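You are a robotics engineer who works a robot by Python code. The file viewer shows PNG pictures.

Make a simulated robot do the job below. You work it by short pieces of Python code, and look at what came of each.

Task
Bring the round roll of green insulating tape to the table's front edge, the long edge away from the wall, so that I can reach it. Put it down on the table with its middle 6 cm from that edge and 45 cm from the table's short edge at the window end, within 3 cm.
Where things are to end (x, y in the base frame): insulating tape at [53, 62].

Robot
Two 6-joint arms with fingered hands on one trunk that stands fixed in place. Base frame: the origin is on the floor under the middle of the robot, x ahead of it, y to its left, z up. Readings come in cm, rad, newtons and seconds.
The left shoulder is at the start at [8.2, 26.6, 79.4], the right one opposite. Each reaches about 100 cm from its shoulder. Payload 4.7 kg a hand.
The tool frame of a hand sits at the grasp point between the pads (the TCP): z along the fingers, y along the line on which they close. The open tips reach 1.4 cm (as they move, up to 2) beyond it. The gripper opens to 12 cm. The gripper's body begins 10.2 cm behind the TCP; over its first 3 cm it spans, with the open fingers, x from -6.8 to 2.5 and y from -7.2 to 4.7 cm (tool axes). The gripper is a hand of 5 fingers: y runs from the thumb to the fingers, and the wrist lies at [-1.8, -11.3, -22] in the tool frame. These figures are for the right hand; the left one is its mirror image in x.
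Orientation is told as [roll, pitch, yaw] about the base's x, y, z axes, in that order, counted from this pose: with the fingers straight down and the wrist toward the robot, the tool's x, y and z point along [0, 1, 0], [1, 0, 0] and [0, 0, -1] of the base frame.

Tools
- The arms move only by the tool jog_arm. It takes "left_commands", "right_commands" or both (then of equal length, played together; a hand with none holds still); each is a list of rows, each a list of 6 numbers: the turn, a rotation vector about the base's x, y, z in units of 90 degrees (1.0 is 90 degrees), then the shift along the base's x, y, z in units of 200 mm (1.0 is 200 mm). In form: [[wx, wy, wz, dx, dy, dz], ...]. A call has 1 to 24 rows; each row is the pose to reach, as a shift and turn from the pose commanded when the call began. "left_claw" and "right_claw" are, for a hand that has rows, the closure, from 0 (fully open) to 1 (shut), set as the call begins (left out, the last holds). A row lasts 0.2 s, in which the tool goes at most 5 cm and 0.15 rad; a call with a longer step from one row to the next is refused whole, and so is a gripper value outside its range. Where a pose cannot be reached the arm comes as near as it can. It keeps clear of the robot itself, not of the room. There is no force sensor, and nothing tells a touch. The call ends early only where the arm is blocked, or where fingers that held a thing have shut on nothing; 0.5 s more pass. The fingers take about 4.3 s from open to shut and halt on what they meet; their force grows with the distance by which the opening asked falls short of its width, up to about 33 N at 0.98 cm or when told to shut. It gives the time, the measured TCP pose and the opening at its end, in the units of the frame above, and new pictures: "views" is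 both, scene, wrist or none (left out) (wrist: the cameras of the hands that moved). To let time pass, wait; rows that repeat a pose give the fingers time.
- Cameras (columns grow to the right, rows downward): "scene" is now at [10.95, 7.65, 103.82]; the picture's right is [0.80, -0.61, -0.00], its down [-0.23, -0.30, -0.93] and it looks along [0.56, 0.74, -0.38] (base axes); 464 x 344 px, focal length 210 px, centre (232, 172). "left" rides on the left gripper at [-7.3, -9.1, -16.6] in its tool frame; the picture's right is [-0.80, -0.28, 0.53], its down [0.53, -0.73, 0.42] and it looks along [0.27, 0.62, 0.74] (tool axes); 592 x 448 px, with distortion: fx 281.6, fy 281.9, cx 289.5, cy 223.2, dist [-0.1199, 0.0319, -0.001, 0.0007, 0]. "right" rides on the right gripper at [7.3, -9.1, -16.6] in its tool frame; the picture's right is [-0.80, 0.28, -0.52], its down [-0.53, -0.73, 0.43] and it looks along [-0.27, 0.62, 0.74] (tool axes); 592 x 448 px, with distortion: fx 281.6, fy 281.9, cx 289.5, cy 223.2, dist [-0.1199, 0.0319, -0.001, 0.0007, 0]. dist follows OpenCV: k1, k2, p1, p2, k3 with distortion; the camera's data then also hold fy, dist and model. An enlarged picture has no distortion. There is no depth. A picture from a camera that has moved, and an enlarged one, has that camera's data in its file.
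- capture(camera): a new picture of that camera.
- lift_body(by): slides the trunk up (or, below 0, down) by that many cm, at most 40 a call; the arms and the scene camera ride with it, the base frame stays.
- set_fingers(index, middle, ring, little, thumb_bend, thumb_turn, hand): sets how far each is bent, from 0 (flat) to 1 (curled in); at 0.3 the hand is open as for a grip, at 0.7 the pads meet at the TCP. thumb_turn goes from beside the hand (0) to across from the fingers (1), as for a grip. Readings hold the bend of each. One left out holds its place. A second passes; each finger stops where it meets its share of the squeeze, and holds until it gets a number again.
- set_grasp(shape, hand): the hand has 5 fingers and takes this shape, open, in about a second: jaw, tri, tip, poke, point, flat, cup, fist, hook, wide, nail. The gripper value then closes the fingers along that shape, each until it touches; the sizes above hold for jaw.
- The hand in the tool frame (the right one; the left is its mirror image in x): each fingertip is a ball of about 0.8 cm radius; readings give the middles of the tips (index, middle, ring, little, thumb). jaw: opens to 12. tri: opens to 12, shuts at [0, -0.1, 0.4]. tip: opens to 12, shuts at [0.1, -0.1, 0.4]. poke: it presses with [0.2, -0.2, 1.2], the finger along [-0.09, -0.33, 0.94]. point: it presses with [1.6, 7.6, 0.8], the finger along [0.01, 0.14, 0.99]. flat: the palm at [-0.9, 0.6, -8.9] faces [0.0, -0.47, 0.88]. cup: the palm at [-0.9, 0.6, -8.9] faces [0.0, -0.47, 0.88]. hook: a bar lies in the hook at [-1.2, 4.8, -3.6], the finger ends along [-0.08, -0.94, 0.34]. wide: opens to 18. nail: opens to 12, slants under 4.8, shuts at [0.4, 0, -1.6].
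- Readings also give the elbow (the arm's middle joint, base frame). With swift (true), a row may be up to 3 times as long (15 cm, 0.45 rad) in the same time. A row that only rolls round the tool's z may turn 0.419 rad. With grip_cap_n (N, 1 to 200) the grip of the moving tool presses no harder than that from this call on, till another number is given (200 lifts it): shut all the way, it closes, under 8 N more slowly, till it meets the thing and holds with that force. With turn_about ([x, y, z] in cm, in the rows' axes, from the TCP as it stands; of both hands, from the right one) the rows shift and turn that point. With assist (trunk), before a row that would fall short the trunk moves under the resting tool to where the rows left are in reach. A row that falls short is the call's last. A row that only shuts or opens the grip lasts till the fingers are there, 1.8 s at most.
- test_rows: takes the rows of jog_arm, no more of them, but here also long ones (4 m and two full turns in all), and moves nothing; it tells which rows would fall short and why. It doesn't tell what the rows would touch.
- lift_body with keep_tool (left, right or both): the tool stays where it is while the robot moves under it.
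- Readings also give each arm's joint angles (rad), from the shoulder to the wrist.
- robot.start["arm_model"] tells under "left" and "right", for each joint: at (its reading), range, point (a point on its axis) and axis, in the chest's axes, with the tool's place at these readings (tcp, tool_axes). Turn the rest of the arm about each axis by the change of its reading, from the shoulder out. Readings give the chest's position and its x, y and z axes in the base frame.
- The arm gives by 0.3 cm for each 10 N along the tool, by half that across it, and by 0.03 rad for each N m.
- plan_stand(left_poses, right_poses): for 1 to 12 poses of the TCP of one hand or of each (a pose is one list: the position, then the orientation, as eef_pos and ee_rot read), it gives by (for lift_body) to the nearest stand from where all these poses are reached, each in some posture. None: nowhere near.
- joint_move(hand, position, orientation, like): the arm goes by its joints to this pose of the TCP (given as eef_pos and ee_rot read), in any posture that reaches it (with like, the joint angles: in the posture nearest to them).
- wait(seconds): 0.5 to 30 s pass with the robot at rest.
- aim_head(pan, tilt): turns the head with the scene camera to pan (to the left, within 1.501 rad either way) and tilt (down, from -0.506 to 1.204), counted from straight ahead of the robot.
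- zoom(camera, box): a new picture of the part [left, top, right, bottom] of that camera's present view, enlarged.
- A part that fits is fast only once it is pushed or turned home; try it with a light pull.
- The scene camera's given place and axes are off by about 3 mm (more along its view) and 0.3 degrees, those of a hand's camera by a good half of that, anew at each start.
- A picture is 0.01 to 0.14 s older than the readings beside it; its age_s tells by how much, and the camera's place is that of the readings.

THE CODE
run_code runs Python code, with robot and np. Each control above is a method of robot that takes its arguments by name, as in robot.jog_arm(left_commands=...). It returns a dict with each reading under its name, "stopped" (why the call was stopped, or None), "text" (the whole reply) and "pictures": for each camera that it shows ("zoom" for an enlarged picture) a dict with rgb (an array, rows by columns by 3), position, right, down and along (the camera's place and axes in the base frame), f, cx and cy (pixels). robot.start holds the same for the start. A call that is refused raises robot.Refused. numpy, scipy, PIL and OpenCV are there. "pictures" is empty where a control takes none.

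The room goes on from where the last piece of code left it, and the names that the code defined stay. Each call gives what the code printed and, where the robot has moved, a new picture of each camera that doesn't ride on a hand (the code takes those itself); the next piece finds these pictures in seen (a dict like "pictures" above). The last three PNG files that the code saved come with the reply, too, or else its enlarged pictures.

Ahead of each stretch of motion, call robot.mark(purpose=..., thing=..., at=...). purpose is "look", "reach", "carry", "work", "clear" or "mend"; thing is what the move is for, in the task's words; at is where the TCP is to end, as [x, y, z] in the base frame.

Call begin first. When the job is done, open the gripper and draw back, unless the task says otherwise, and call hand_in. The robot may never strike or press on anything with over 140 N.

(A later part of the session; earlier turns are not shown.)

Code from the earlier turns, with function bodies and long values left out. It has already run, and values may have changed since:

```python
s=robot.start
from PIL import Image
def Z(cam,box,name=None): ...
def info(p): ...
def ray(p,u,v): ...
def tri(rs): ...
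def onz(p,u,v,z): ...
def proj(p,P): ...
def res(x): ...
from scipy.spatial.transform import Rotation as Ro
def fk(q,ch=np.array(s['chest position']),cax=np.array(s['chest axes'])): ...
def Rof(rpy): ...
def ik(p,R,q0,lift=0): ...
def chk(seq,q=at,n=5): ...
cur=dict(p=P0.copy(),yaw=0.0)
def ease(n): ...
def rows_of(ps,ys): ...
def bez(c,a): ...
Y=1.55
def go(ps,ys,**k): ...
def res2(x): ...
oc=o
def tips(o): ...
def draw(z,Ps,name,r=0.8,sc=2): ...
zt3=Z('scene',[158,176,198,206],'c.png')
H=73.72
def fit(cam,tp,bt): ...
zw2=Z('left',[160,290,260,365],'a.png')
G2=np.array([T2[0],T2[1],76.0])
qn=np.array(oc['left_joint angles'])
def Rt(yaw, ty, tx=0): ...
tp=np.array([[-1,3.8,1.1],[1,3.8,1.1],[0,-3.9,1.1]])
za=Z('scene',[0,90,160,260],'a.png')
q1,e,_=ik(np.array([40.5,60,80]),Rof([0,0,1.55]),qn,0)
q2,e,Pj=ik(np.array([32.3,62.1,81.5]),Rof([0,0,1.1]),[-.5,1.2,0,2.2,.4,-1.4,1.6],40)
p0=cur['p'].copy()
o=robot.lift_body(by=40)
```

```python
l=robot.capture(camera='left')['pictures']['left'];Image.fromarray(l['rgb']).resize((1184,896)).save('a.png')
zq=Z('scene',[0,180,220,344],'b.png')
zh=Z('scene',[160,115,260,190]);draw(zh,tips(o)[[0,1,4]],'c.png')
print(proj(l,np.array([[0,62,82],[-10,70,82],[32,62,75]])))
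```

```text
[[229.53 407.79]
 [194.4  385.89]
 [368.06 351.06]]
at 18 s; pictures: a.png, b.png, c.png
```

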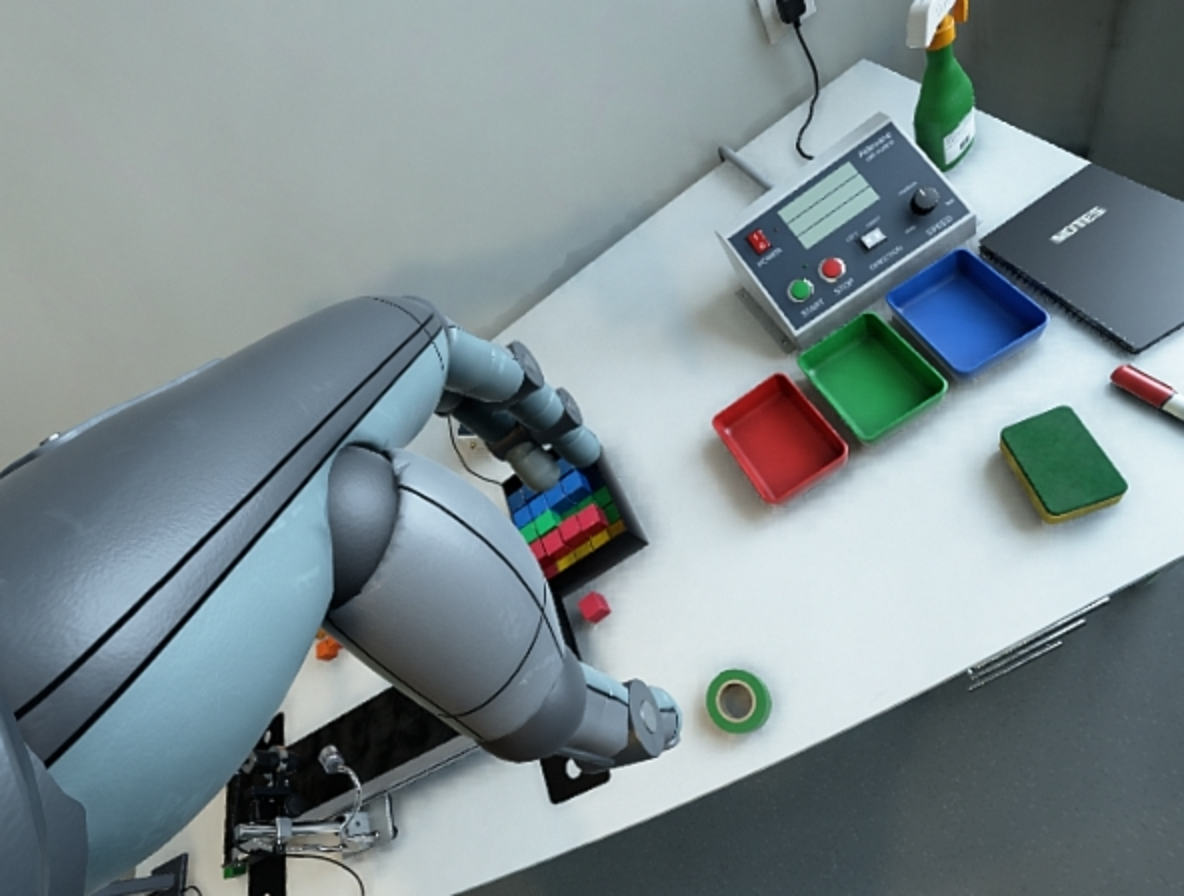

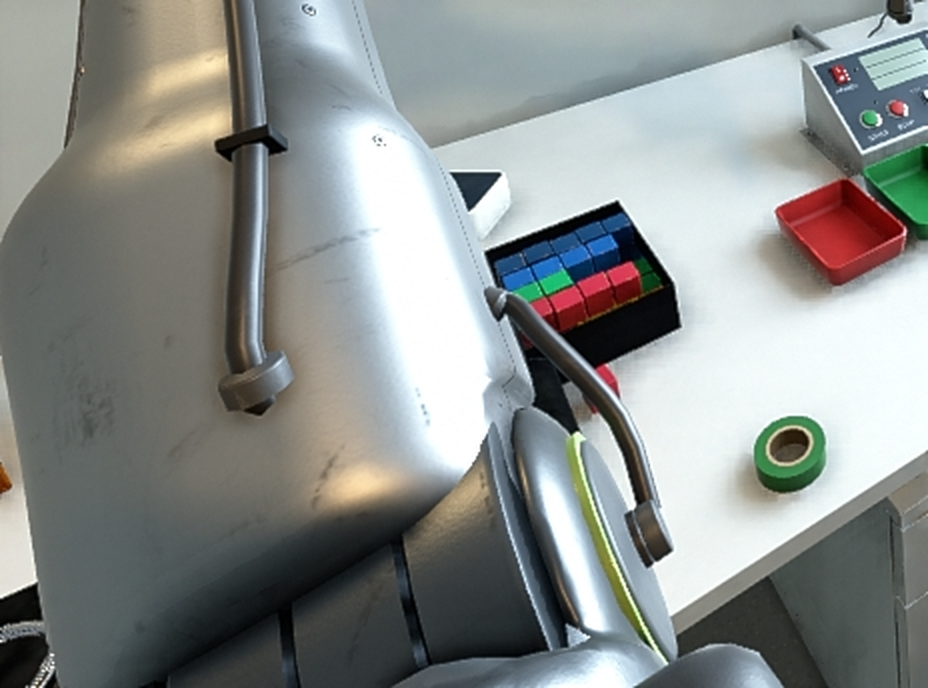

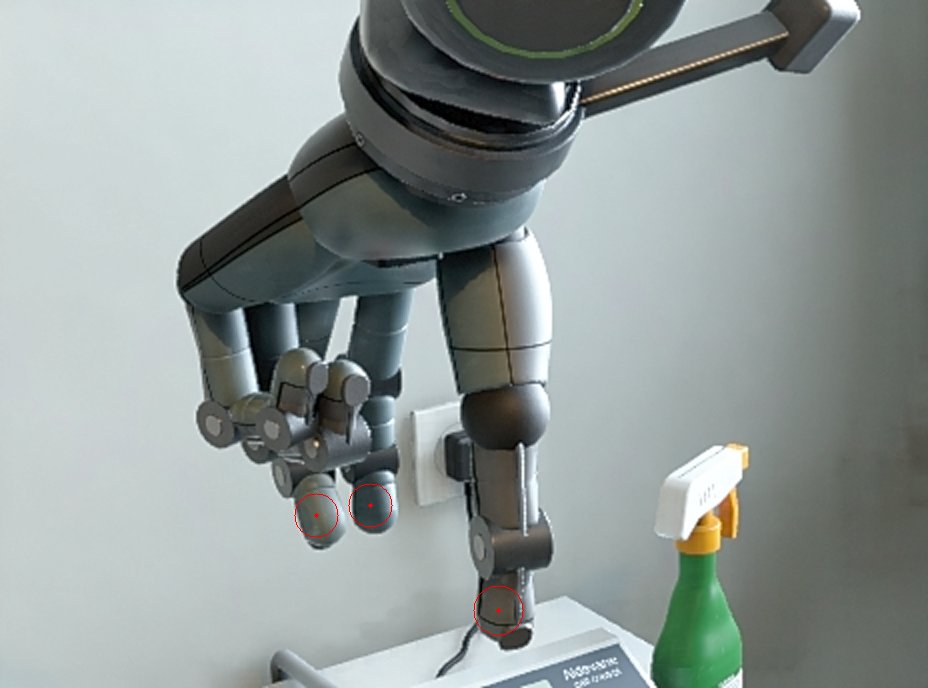

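```python
zk=Z('left',[90,345,230,448],'a.png')
for uv in[(390,800),(390,840),(340,850),(360,828)]: print(onz(l,uv[0]/2,uv[1]/2,H))
for nm,uv in(('poletop',(235,835)),('lamp',(330,757)),('black',(265,765))):
    print(nm,[onz(l,uv[0]/2,uv[1]/2,z) for z in(85,95,100,105,110)])
zq2=Z('scene',[0,284,80,344],'b.png')
print([onz(zq,15,312,z) for z in(85,95,100,105)])
```

```text
[-19.34  69.25  73.72]
[-20.23  64.34  73.72]
[-30.67  65.77  73.72]
[-26.01  67.45  73.72]
poletop [array([-38.49,  70.49,  85.  ]), array([-21.41,  66.62,  95.  ]), array([-12.87,  64.68, 100.  ]), array([ -4.33,  62.74, 105.  ]), array([  4.21,  60.81, 110.  ])]
lamp [array([-17.13,  74.1 ,  85.  ]), array([-4.29, 69.51, 95.  ]), array([  2.13,  67.21, 100.  ]), array([  8.55,  64.92, 105.  ]), array([ 14.97,  62.62, 110.  ])]
black [array([-31.46,  77.69,  85.  ]), array([-15.77,  72.39,  95.  ]), array([ -7.93,  69.73, 100.  ]), array([ -0.09,  67.08, 105.  ]), array([  7.75,  64.43, 110.  ])]
[array([-14.36,  71.61,  85.  ]), array([-10.02,  60.75,  95.  ]), array([ -7.85,  55.32, 100.  ]), array([ -5.69,  49.89, 105.  ])]
at 18 s; pictures: a.png, b.png
```

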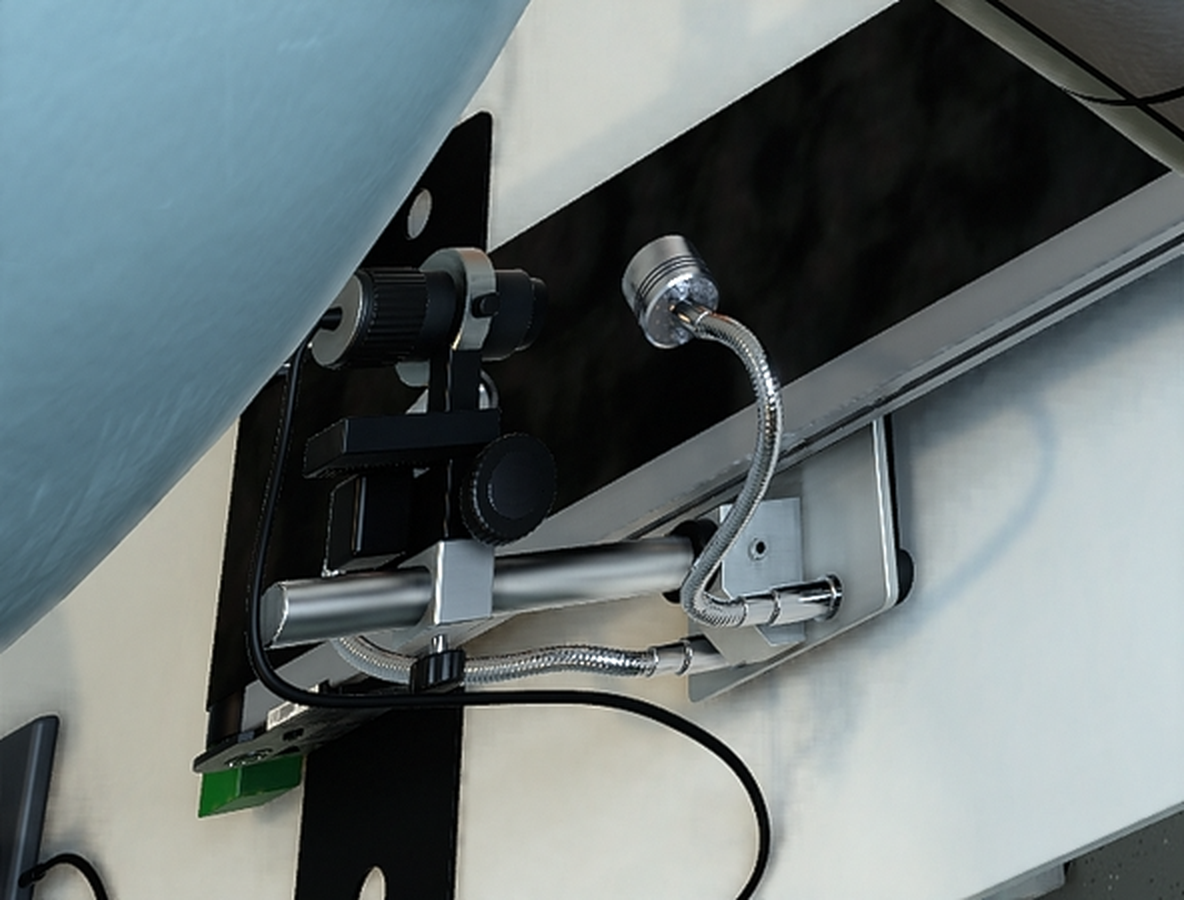

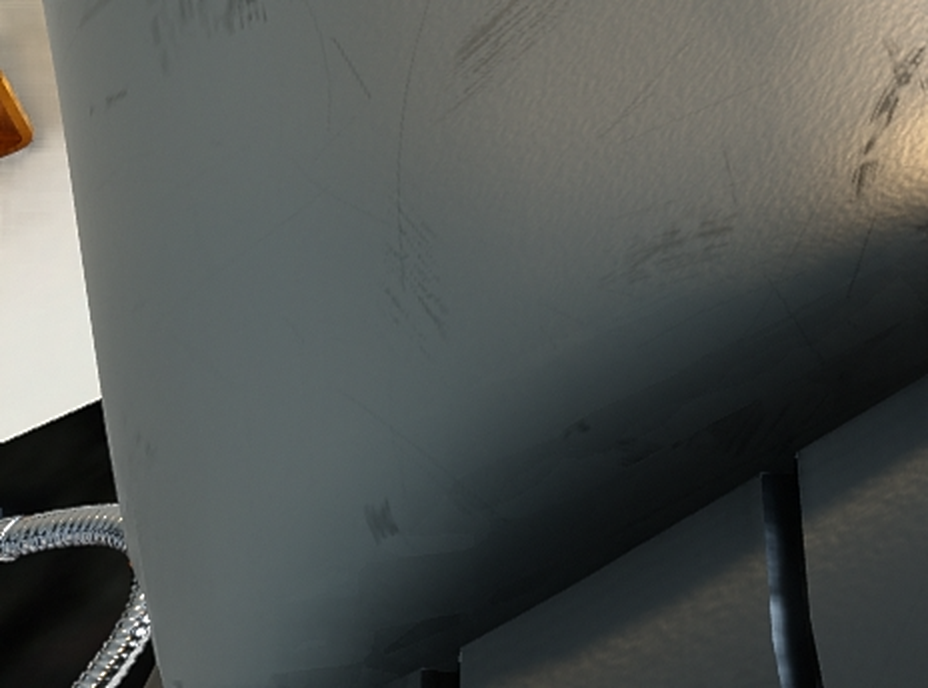

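```python
Y2=1.05;PRE2=np.array([32.05,62.1,81.0])
q2,e,Pj=ik(PRE2-[.2,.6,0],Rof([0,0,Y2]),[-.5,1.2,0,2.2,.4,-1.4,1.6],40);print(q2,e)
robot.mark(purpose='mend',thing='roll of green insulating tape',at=PRE2.tolist())
o=robot.joint_move(hand='left',position=PRE2.tolist(),orientation=[0,0,Y2],like=q2.tolist());print(o['stopped'],o['text'])
cur.update(p=PRE2.copy(),yaw=Y2)
l=robot.capture(camera='left')['pictures']['left'];Image.fromarray(l['rgb']).save('a.png')
u,v=proj(l,[32,62.1,H+1])
zw3=Z('left',[int(u-80),int(v-60),int(u+80),int(v+60)],'b.png')
```

```text
[-0.59  1.46  0.    2.35  0.46 -1.37  1.89] 2.674855405717534e-12
None time_s: 21.5
left_eef_pos: [32.02, 62.08, 80.96]
left_ee_rot: [0.0, 0.005, 1.051]
left_gripper_width: 8.72
left_shape: tri
left_bend: [0.41, 0.41, 0.95, 0.96, 0.41, 0.99]
left_fingertips: [[-1.06, 5.19, 0.5], [1.01, 5.29, 0.41], [3.07, -0.88, -6.61], [4.36, -1.04, -7.35], [0.01, -5.3, 0.43]]
left_joint angles: [-0.607, 1.491, 0.0, 2.353, 0.473, -1.347, 1.916]
left_elbow: [-0.66, 68.89, 116.93]
right_eef_pos: [70.28, 9.29, 142.06]
right_ee_rot: [-0.001, 0.002, 0.0]
right_gripper_width: 12.0
right_shape: jaw
right_bend: [0.3, 0.3, 0.3, 0.3, 0.3, 0.97]
right_fingertips: [[0.74, 6.81, 0.4], [-1.32, 6.8, 0.5], [-3.36, 6.91, -0.04], [-5.01, 6.75, -2.22], [0.02, -6.97, 0.27]]
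right_joint angles: [2.046, 0.028, 0.0, 0.707, 0.197, -2.019, 0.545]
right_elbow: [44.1, -8.24, 139.25]
trunk travel left (down, up): [-66.7, 27.3]
chest position: [0.4, 0.4, 118.95]
chest axes: [[1.0, 0.0, -0.0029], [0.0, 1.0, -0.0031], [0.0029, 0.0031, 1.0]]
head pan, tilt: [0.922, 0.384]
at 21 s; pictures: scene, a.png, b.png
```

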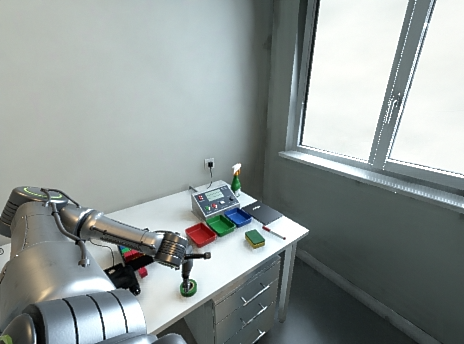

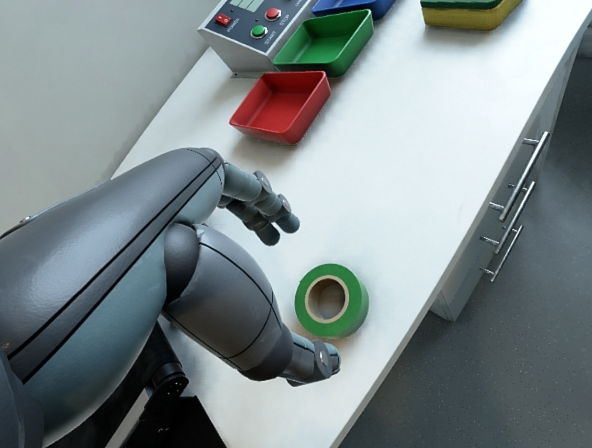

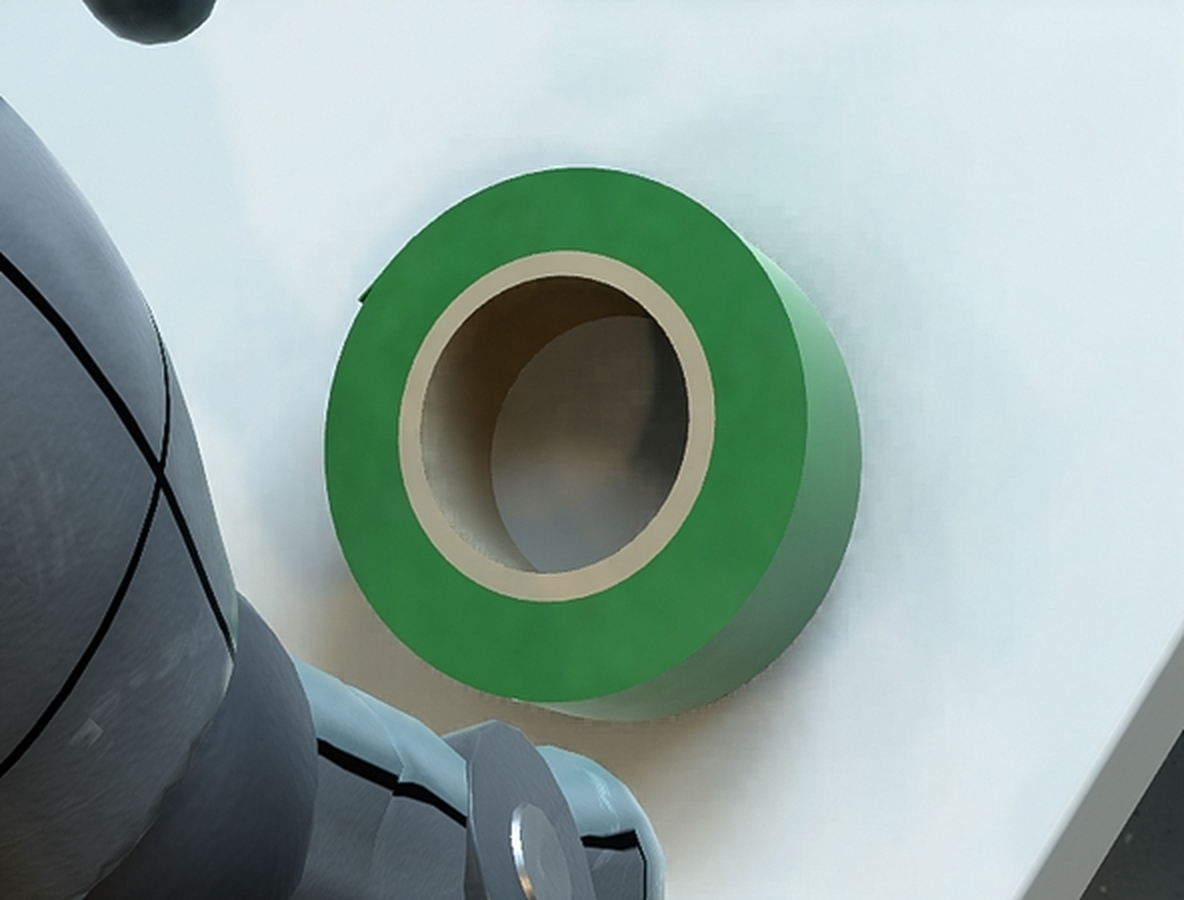

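```python
tw=np.array([(325,450),(580,168),(807,410),(560,701),(740,238),(400,278),(390,630),(720,632)])/2
bw=np.array([(861,455),(630,719),(812,615),(837,348),(730,692)])/2
T3=fit(zw3,tw,bw)
print(tri([ray(zw3,556/2,423/2),ray(zt3,459/2,282/2),ray(zq,790/2,446/2)]))
print(Rof([0,0,Y2]).T@(np.r_[T3[:2],H]-o['left_eef_pos']))
print(robot.test_rows(left_commands=rows_of([[T3[0],T3[1],76],[34,62.1,80],[53.2,62,80],[53.2,62,76],[52,58,90]],[Y2,Y2,.6,.6,.6]))['text'])
```

```text
[31.98 62.05  3.1 ] [ 0.08  0.07 -0.01 -0.01  0.03 -0.15  0.05 -0.01 -0.   -0.02 -0.02  0.01 -0.  ]
(array([31.98, 61.91, 75.67]), [np.float64(0.08457236108829537), np.float64(0.05537521745253826), np.float64(0.1314805441383502)])
[ 0.02 -0.04  7.24]
every row is in reach
left fingertips at the last pose, as now bent (base frame): [[56.9, 60.1, 89.5], [55.8, 61.8, 89.6], [49.6, 60.0, 96.6], [48.7, 61.1, 97.4], [47.6, 55.0, 89.6]]
at 21 s; pictures: scene
```

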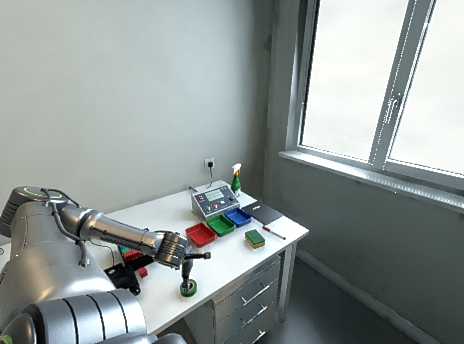

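```python
GP2=np.array([32.03,62.05,76.05])
robot.mark(purpose='reach',thing='roll of green insulating tape',at=[32.0,62.0,76.0])
p0=cur['p'].copy()
o=go([p0+(GP2-p0)*x for x in ease(6)],[Y2]*6,left_claw=0.33,views='wrist')
l=o['pictures']['left']
zw4=Z('left',[220,190,380,400],'a.png')
print(tips(o))
```

```text
stopped None
time_s 22.9
left_eef_pos [32.03, 62.09, 76.1]
left_ee_rot [0.001, 0.001, 1.052]
left_gripper_width 8.03
left_bend [0.43, 0.44, 0.95, 0.96, 0.43, 0.99]
left_fingertips [[-1.02, 4.82, 0.48], [0.93, 4.72, 0.37], [3.04, -0.82, -6.56], [4.23, -1.05, -7.3], [-0.02, -5.08, 0.42]]
left_joint angles [-0.524, 1.211, 0.0, 2.279, 0.356, -1.419, 1.679]
left_elbow [-4.52, 65.9, 106.07]
chest position [0.41, 0.39, 118.95]
[[35.31 65.77 75.61]
 [33.56 66.65 75.73]
 [28.99 62.89 82.66]
 [27.85 63.28 83.41]
 [29.53 57.67 75.69]]
at 23 s; pictures: scene, a.png
```

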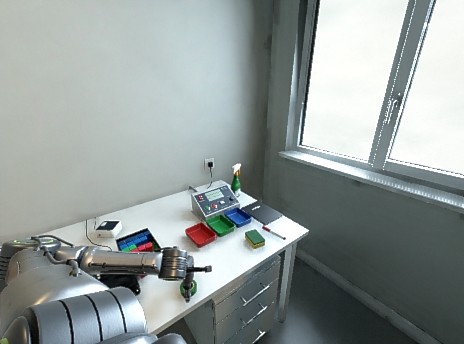

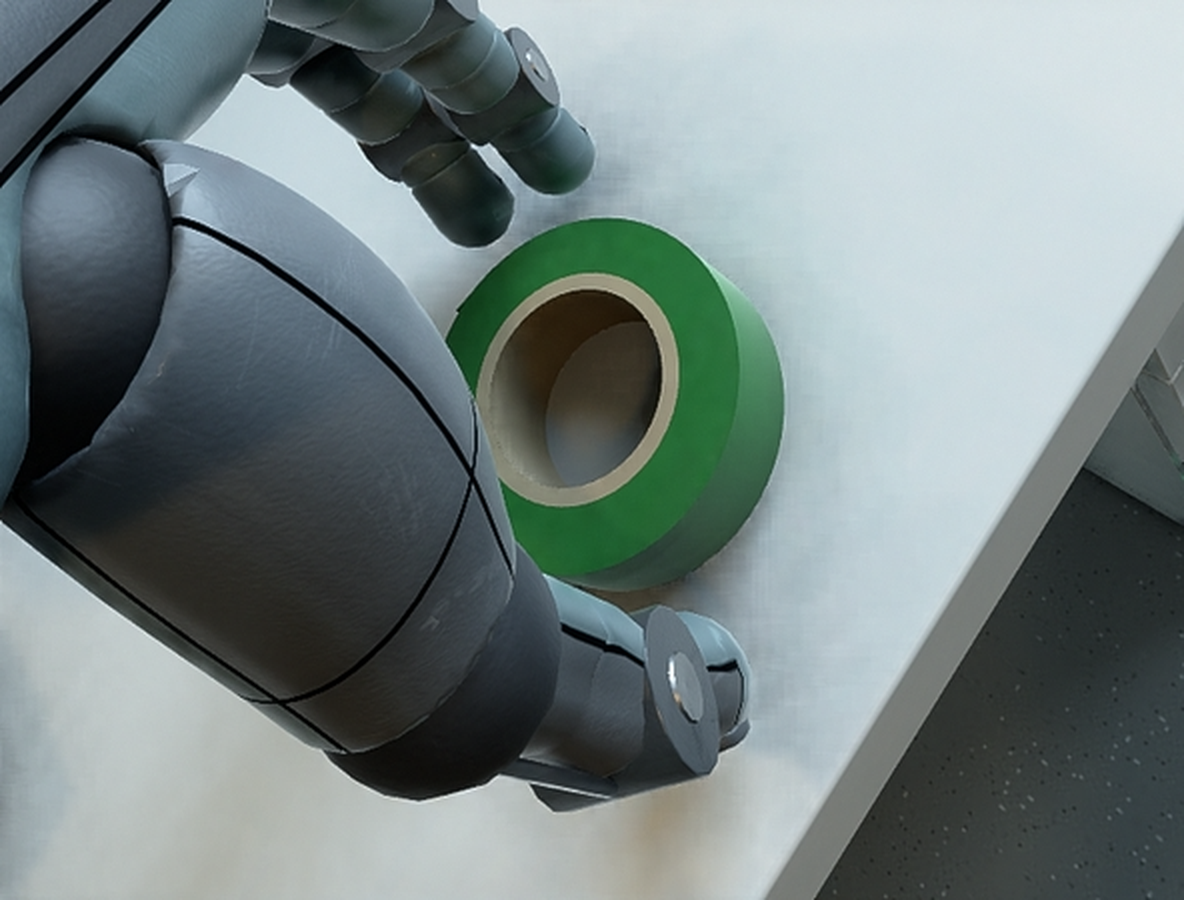

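```python
GP2=GP2+[0,0,-0.18]
o=go([GP2],[Y2],left_claw=0.55,grip_cap_n=6,views='wrist')
zw4=Z('left',[220,190,380,400],'a.png')
zs4=Z('scene',[160,266,220,311],'b.png')
print(tips(o))
```

```text
stopped None
time_s 23.7
left_eef_pos [32.02, 62.02, 75.9]
left_ee_rot [0.001, -0.001, 1.052]
left_gripper_width 6.12
left_bend [0.5, 0.51, 0.95, 0.96, 0.48, 1.0]
left_fingertips [[-0.98, 3.86, 0.51], [0.97, 3.6, 0.38], [3.04, -0.82, -6.56], [4.23, -1.05, -7.3], [-0.01, -3.92, 0.42]]
left_joint angles [-0.525, 1.204, 0.0, 2.279, 0.349, -1.419, 1.677]
left_elbow [-4.96, 65.77, 105.97]
chest position [0.41, 0.38, 118.95]
[[34.78 64.89 75.39]
 [32.96 65.63 75.52]
 [28.98 62.81 82.46]
 [27.83 63.2  83.2 ]
 [30.08 58.61 75.48]]
at 24 s; pictures: scene, a.png, b.png
```

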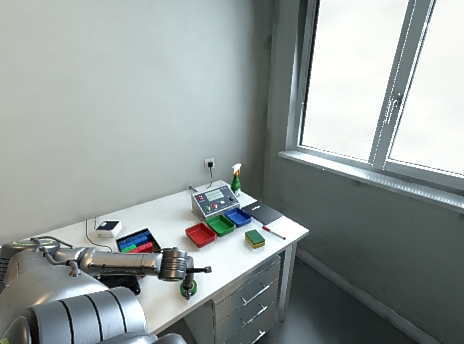

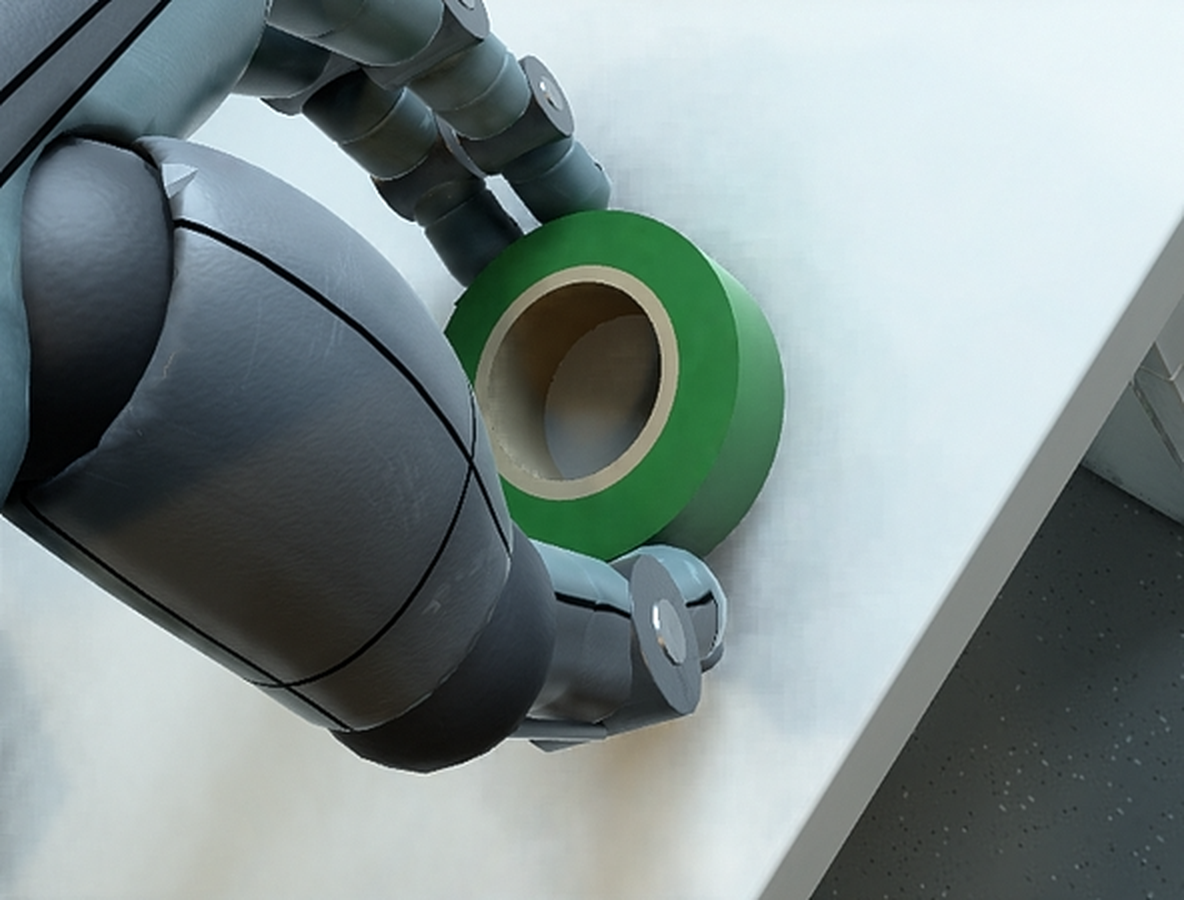

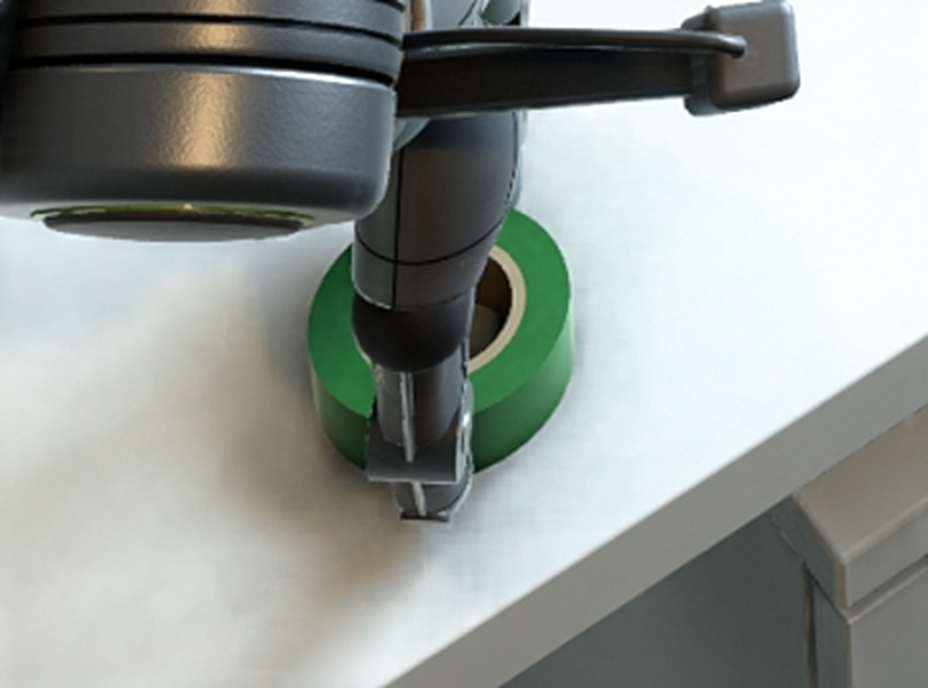

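```python
DP=np.array([53.2,62.0,GP2[2]])
robot.mark(purpose='carry',thing='roll of green insulating tape',at=DP.tolist())
o=go([GP2+d for d in([0,0,.2],[0,0,.7],[.1,0,1.4],[.4,0,2.1],[.9,0,2.6])],[Y2]*5,views='wrist')
zw5=Z('left',[220,190,380,400],'a.png')
zs4=Z('scene',[160,266,220,311],'b.png')
```

```text
stopped None
time_s 25.3
left_eef_pos [32.75, 62.21, 78.48]
left_ee_rot [0.001, 0.001, 1.052]
left_gripper_width 5.62
left_bend [0.52, 0.52, 0.99, 1.0, 0.51, 1.0]
left_fingertips [[-1.0, 3.69, 0.36], [1.02, 3.55, 0.54], [3.01, -0.68, -7.21], [4.43, -0.79, -8.0], [0.0, -3.77, 0.35]]
left_joint angles [-0.52, 1.311, 0.0, 2.307, 0.421, -1.422, 1.751]
left_elbow [-2.49, 67.41, 109.64]
chest position [0.42, 0.39, 118.95]
at 25 s; pictures: scene, a.png, b.png
```

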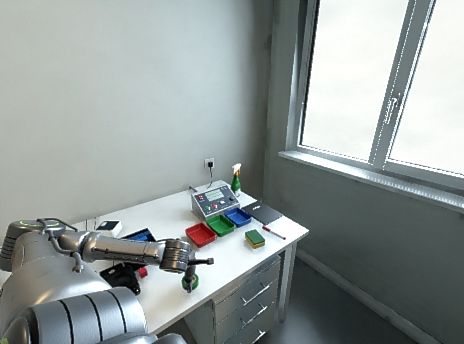

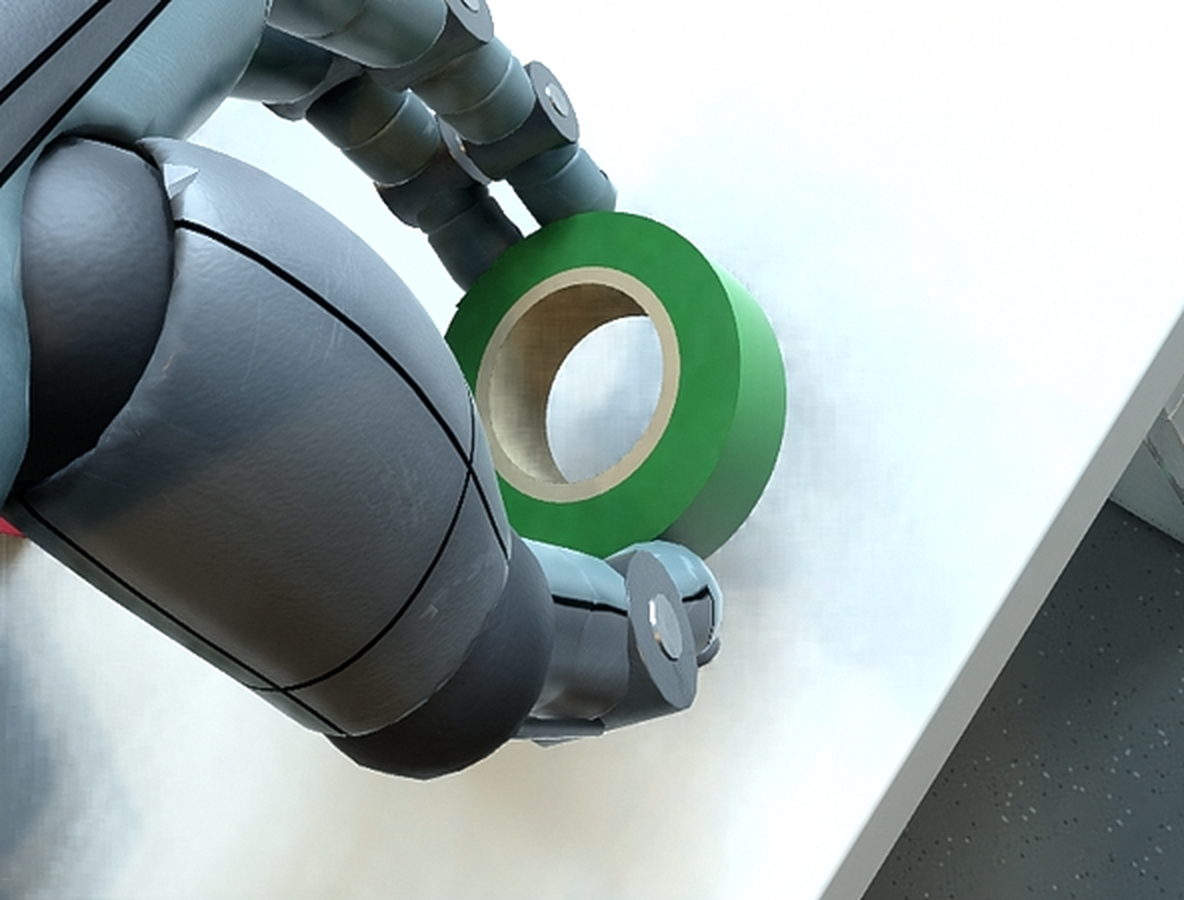

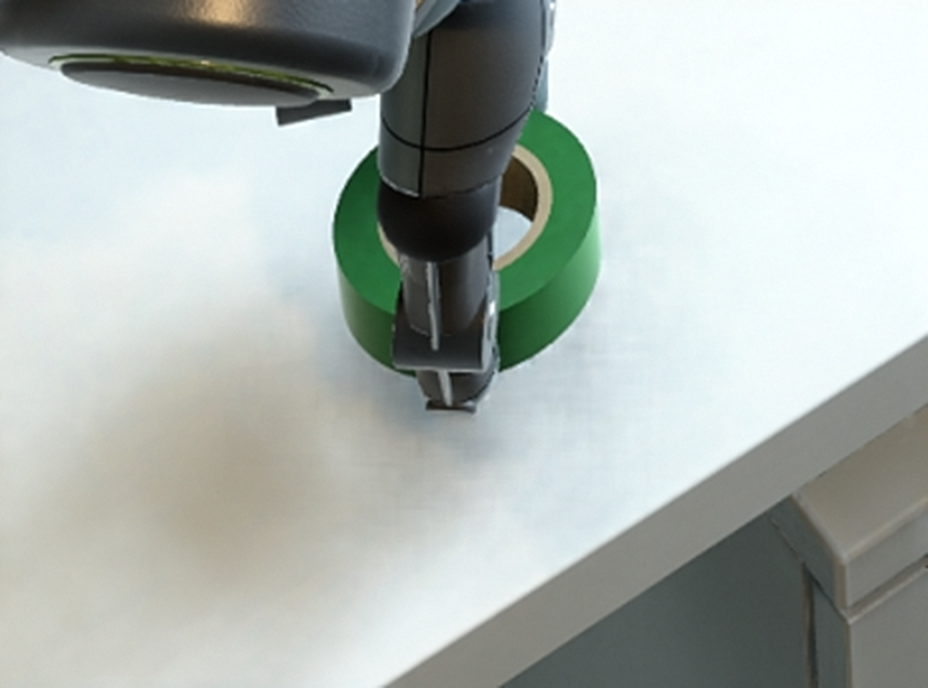

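```python
Y3=0.55;p0=cur['p'].copy();a=ease(18)
ps=[bez([p0,p0+[7,0,2],DP+[0,0,6.5],DP+[0,0,2.5],DP],x) for x in a]
ys=[Y2+(Y3-Y2)*(p[0]-p0[0])/(DP[0]-p0[0]) for p in ps]
t=robot.test_rows(left_commands=rows_of(ps,ys))['text'];print(t)
if t.startswith('every'):
    o=go(ps,ys,views='wrist')
    zw6=Z('left',[220,190,380,400],'a.png')
    sc=robot.capture(camera='scene')['pictures']['scene'];u,v=proj(sc,DP)
    zs6=Z('scene',[int(u-30),int(v-22),int(u+30),int(v+23)],'b.png')
```

```text
every row is in reach
left fingertips at the last pose, as now bent (base frame): [[56.8, 63.0, 75.5], [55.7, 64.7, 75.4], [51.0, 64.2, 83.2], [50.2, 65.3, 83.9], [50.0, 60.0, 75.6]]
stopped None
time_s 29.5
left_eef_pos [53.24, 62.17, 75.85]
left_ee_rot [-0.002, 0.003, 0.554]
left_gripper_width 5.53
left_bend [0.52, 0.52, 1.0, 1.0, 0.51, 1.0]
left_fingertips [[-1.03, 3.61, 0.44], [0.97, 3.5, 0.39], [2.96, -0.62, -7.42], [4.3, -0.76, -8.05], [0.0, -3.77, 0.35]]
left_joint angles [-0.009, 0.986, 0.0, 1.852, 0.538, -1.255, 0.829]
left_elbow [9.98, 62.43, 95.17]
chest position [0.45, 0.32, 118.94]
at 29 s; pictures: scene, a.png, b.png
```

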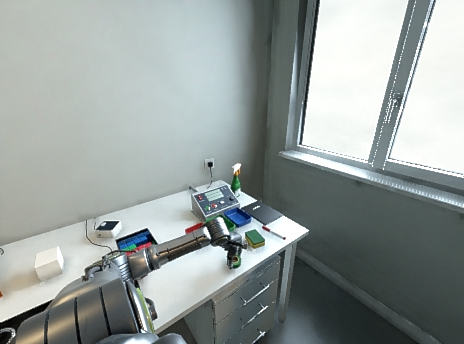

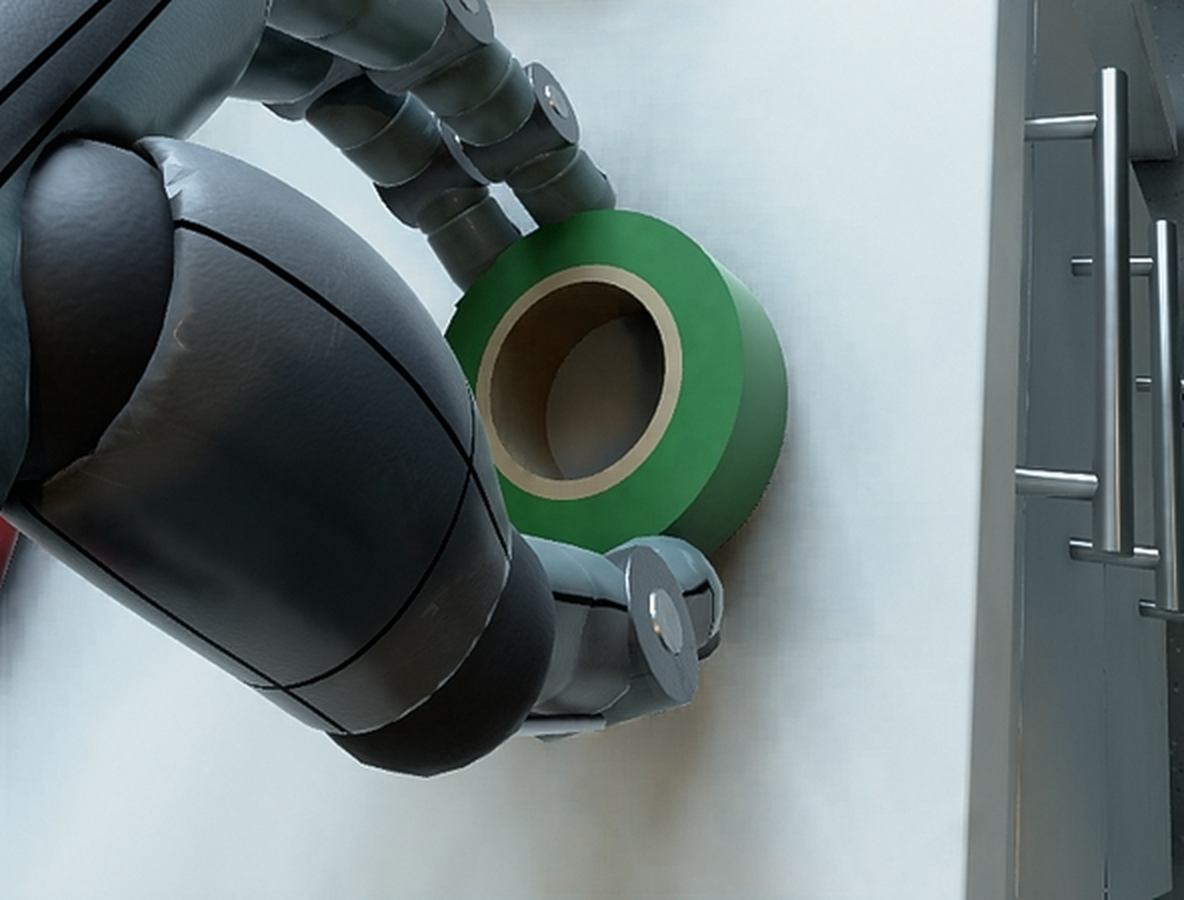

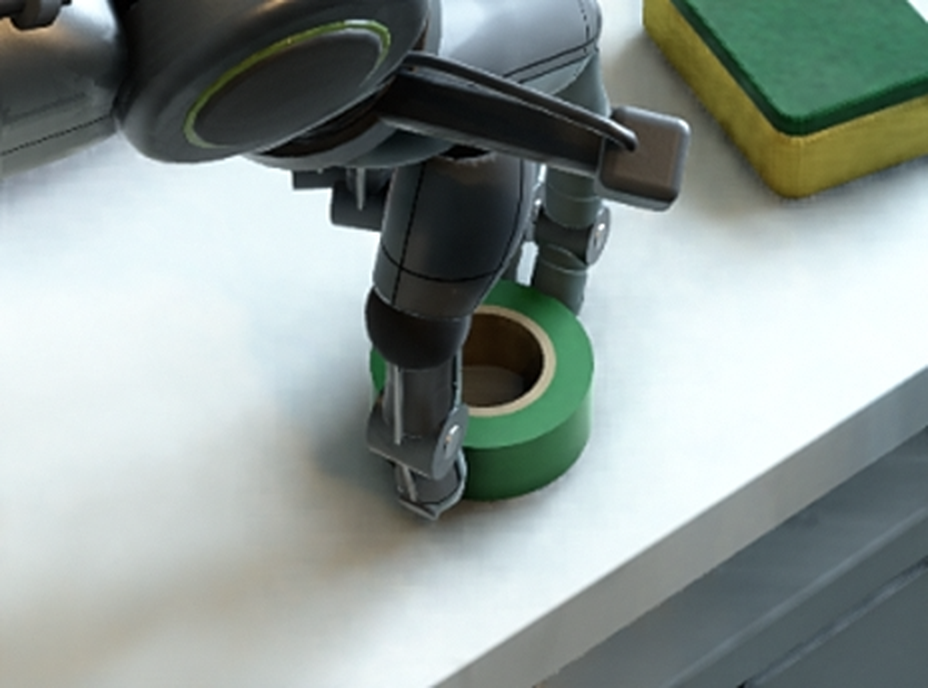

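```python
END=np.array([52,52,94.0])
ps=[bez([DP,DP+[0,0,12],END],x) for x in ease(12)]
t=robot.test_rows(left_commands=rows_of(ps,[Y3]*12))['text'];print(t)
robot.mark(purpose='clear',thing='roll of green insulating tape',at=END.tolist())
o=go([DP],[Y3],left_claw=0.28)
if t.startswith('every') and o['left_gripper_width']>7.5:
    o=go(ps,[Y3]*12,left_claw=0.0,views='wrist')
    Image.fromarray(o['pictures']['left']['rgb']).save('a.png')
    zs7=Z('scene',[int(u-30),int(v-22),int(u+30),int(v+23)],'b.png')
    zs8=Z('scene',[80,150,320,330],'c.png')
```

```text
every row is in reach
left fingertips at the last pose, as now bent (base frame): [[55.6, 53.0, 93.5], [54.5, 54.7, 93.6], [49.9, 54.2, 101.4], [49.1, 55.2, 102.0], [48.8, 50.0, 93.7]]
stopped None
time_s 31.0
left_eef_pos [53.28, 62.16, 75.81]
left_ee_rot [-0.004, 0.001, 0.554]
left_gripper_width 8.63
left_bend [0.41, 0.41, 0.95, 0.97, 0.41, 0.99]
left_fingertips [[-1.17, 5.08, 0.56], [0.97, 5.08, 0.52], [2.88, -0.81, -6.61], [4.36, -0.94, -7.39], [0.01, -5.31, 0.43]]
left_joint angles [-0.009, 0.984, 0.0, 1.85, 0.536, -1.255, 0.827]
left_elbow [9.8, 62.26, 95.28]
chest position [0.45, 0.32, 118.94]
stopped None
time_s 33.8
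left_eef_pos [52.17, 52.03, 94.1]
left_ee_rot [-0.004, 0.001, 0.554]
left_gripper_width 11.94
left_bend [0.32, 0.3, 0.95, 0.96, 0.31, 0.97]
left_fingertips [[-1.0, 6.28, 0.52], [0.97, 6.86, 0.47], [2.88, -0.81, -6.61], [4.36, -0.94, -7.39], [0.01, -6.92, 0.15]]
left_joint angles [0.23, 1.166, 0.0, 2.248, 0.761, -1.747, 1.114]
left_elbow [17.37, 65.5, 104.01]
chest position [0.47, 0.3, 118.94]
at 34 s; pictures: scene, a.png, b.png, c.png
```

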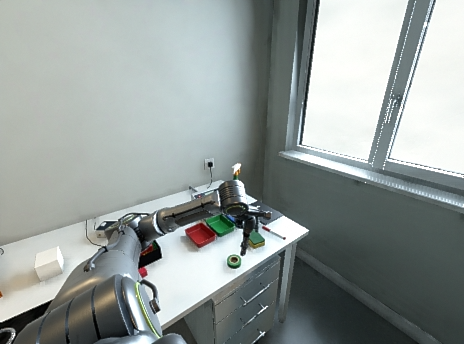

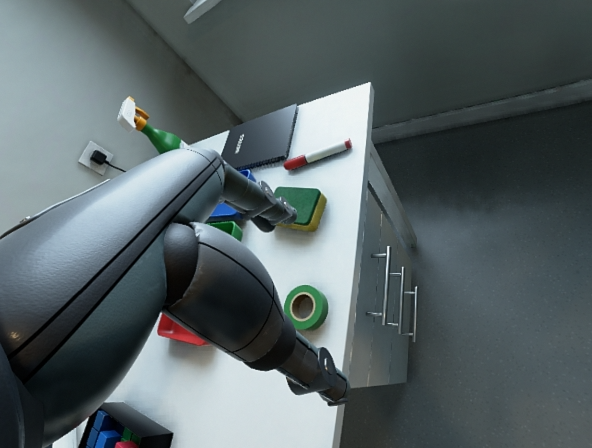

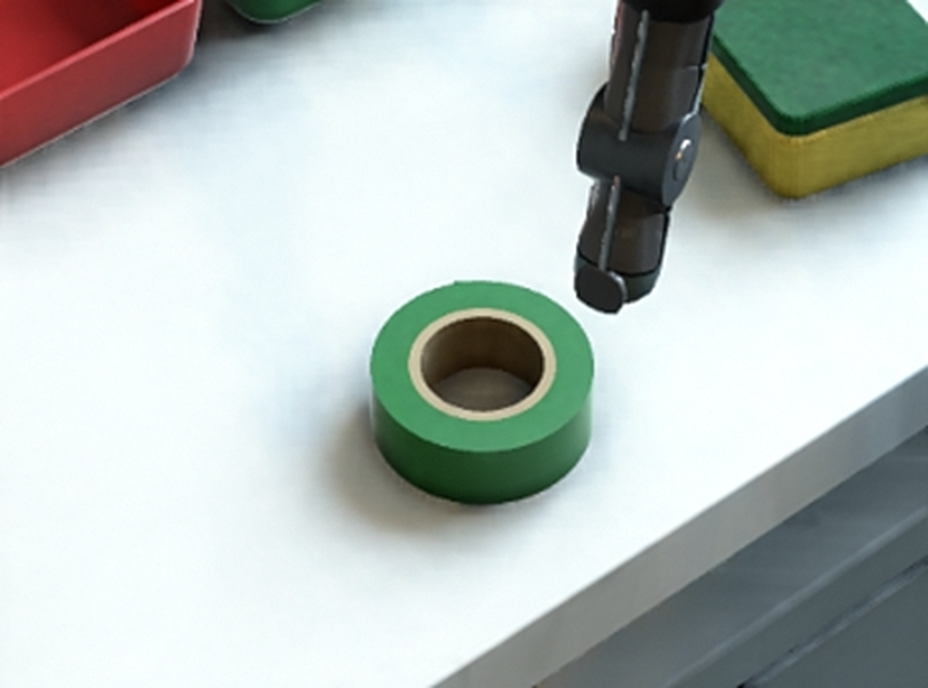

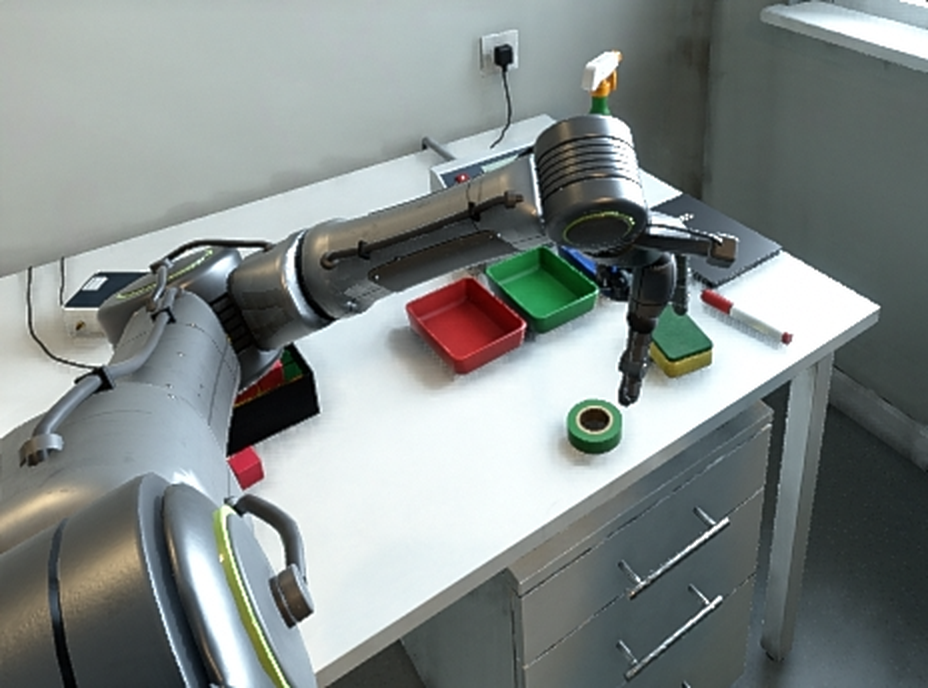

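```python
l=o['pictures']['left']
c1=onz(zs7,482/2,364/2,H+1.89);c2=onz(l,303,306,H+1.89)
print('roll',c1,c2)
print('front edge',onz(zs7,680/2,524/2,H),onz(l,350,320,H))
print('corner',onz(zs8,880/2,306/2,H),onz(l,370,82,H))
print('cube',onz(zs8,243/2,490/2,H),'box',onz(zs8,320/2,412/2,H),'sponge',onz(zs8,670/2,378/2,H),'red',onz(zs8,460/2,373/2,H))
```

```text
roll [53.14 61.61 75.61] [53.22 61.73 75.61]
front edge [55.09 55.45 73.72] [52.29 55.33 73.72]
corner [97.86 55.46 73.72] [98.2  55.65 73.72]
cube [19.71 77.58 73.72] box [29.85 83.19 73.72] sponge [65.6  62.77 73.72] red [45.76 78.98 73.72]
at 34 s; pictures: none, as the robot has not moved
```

Request:
hand_in()

```text
Handed in.
```

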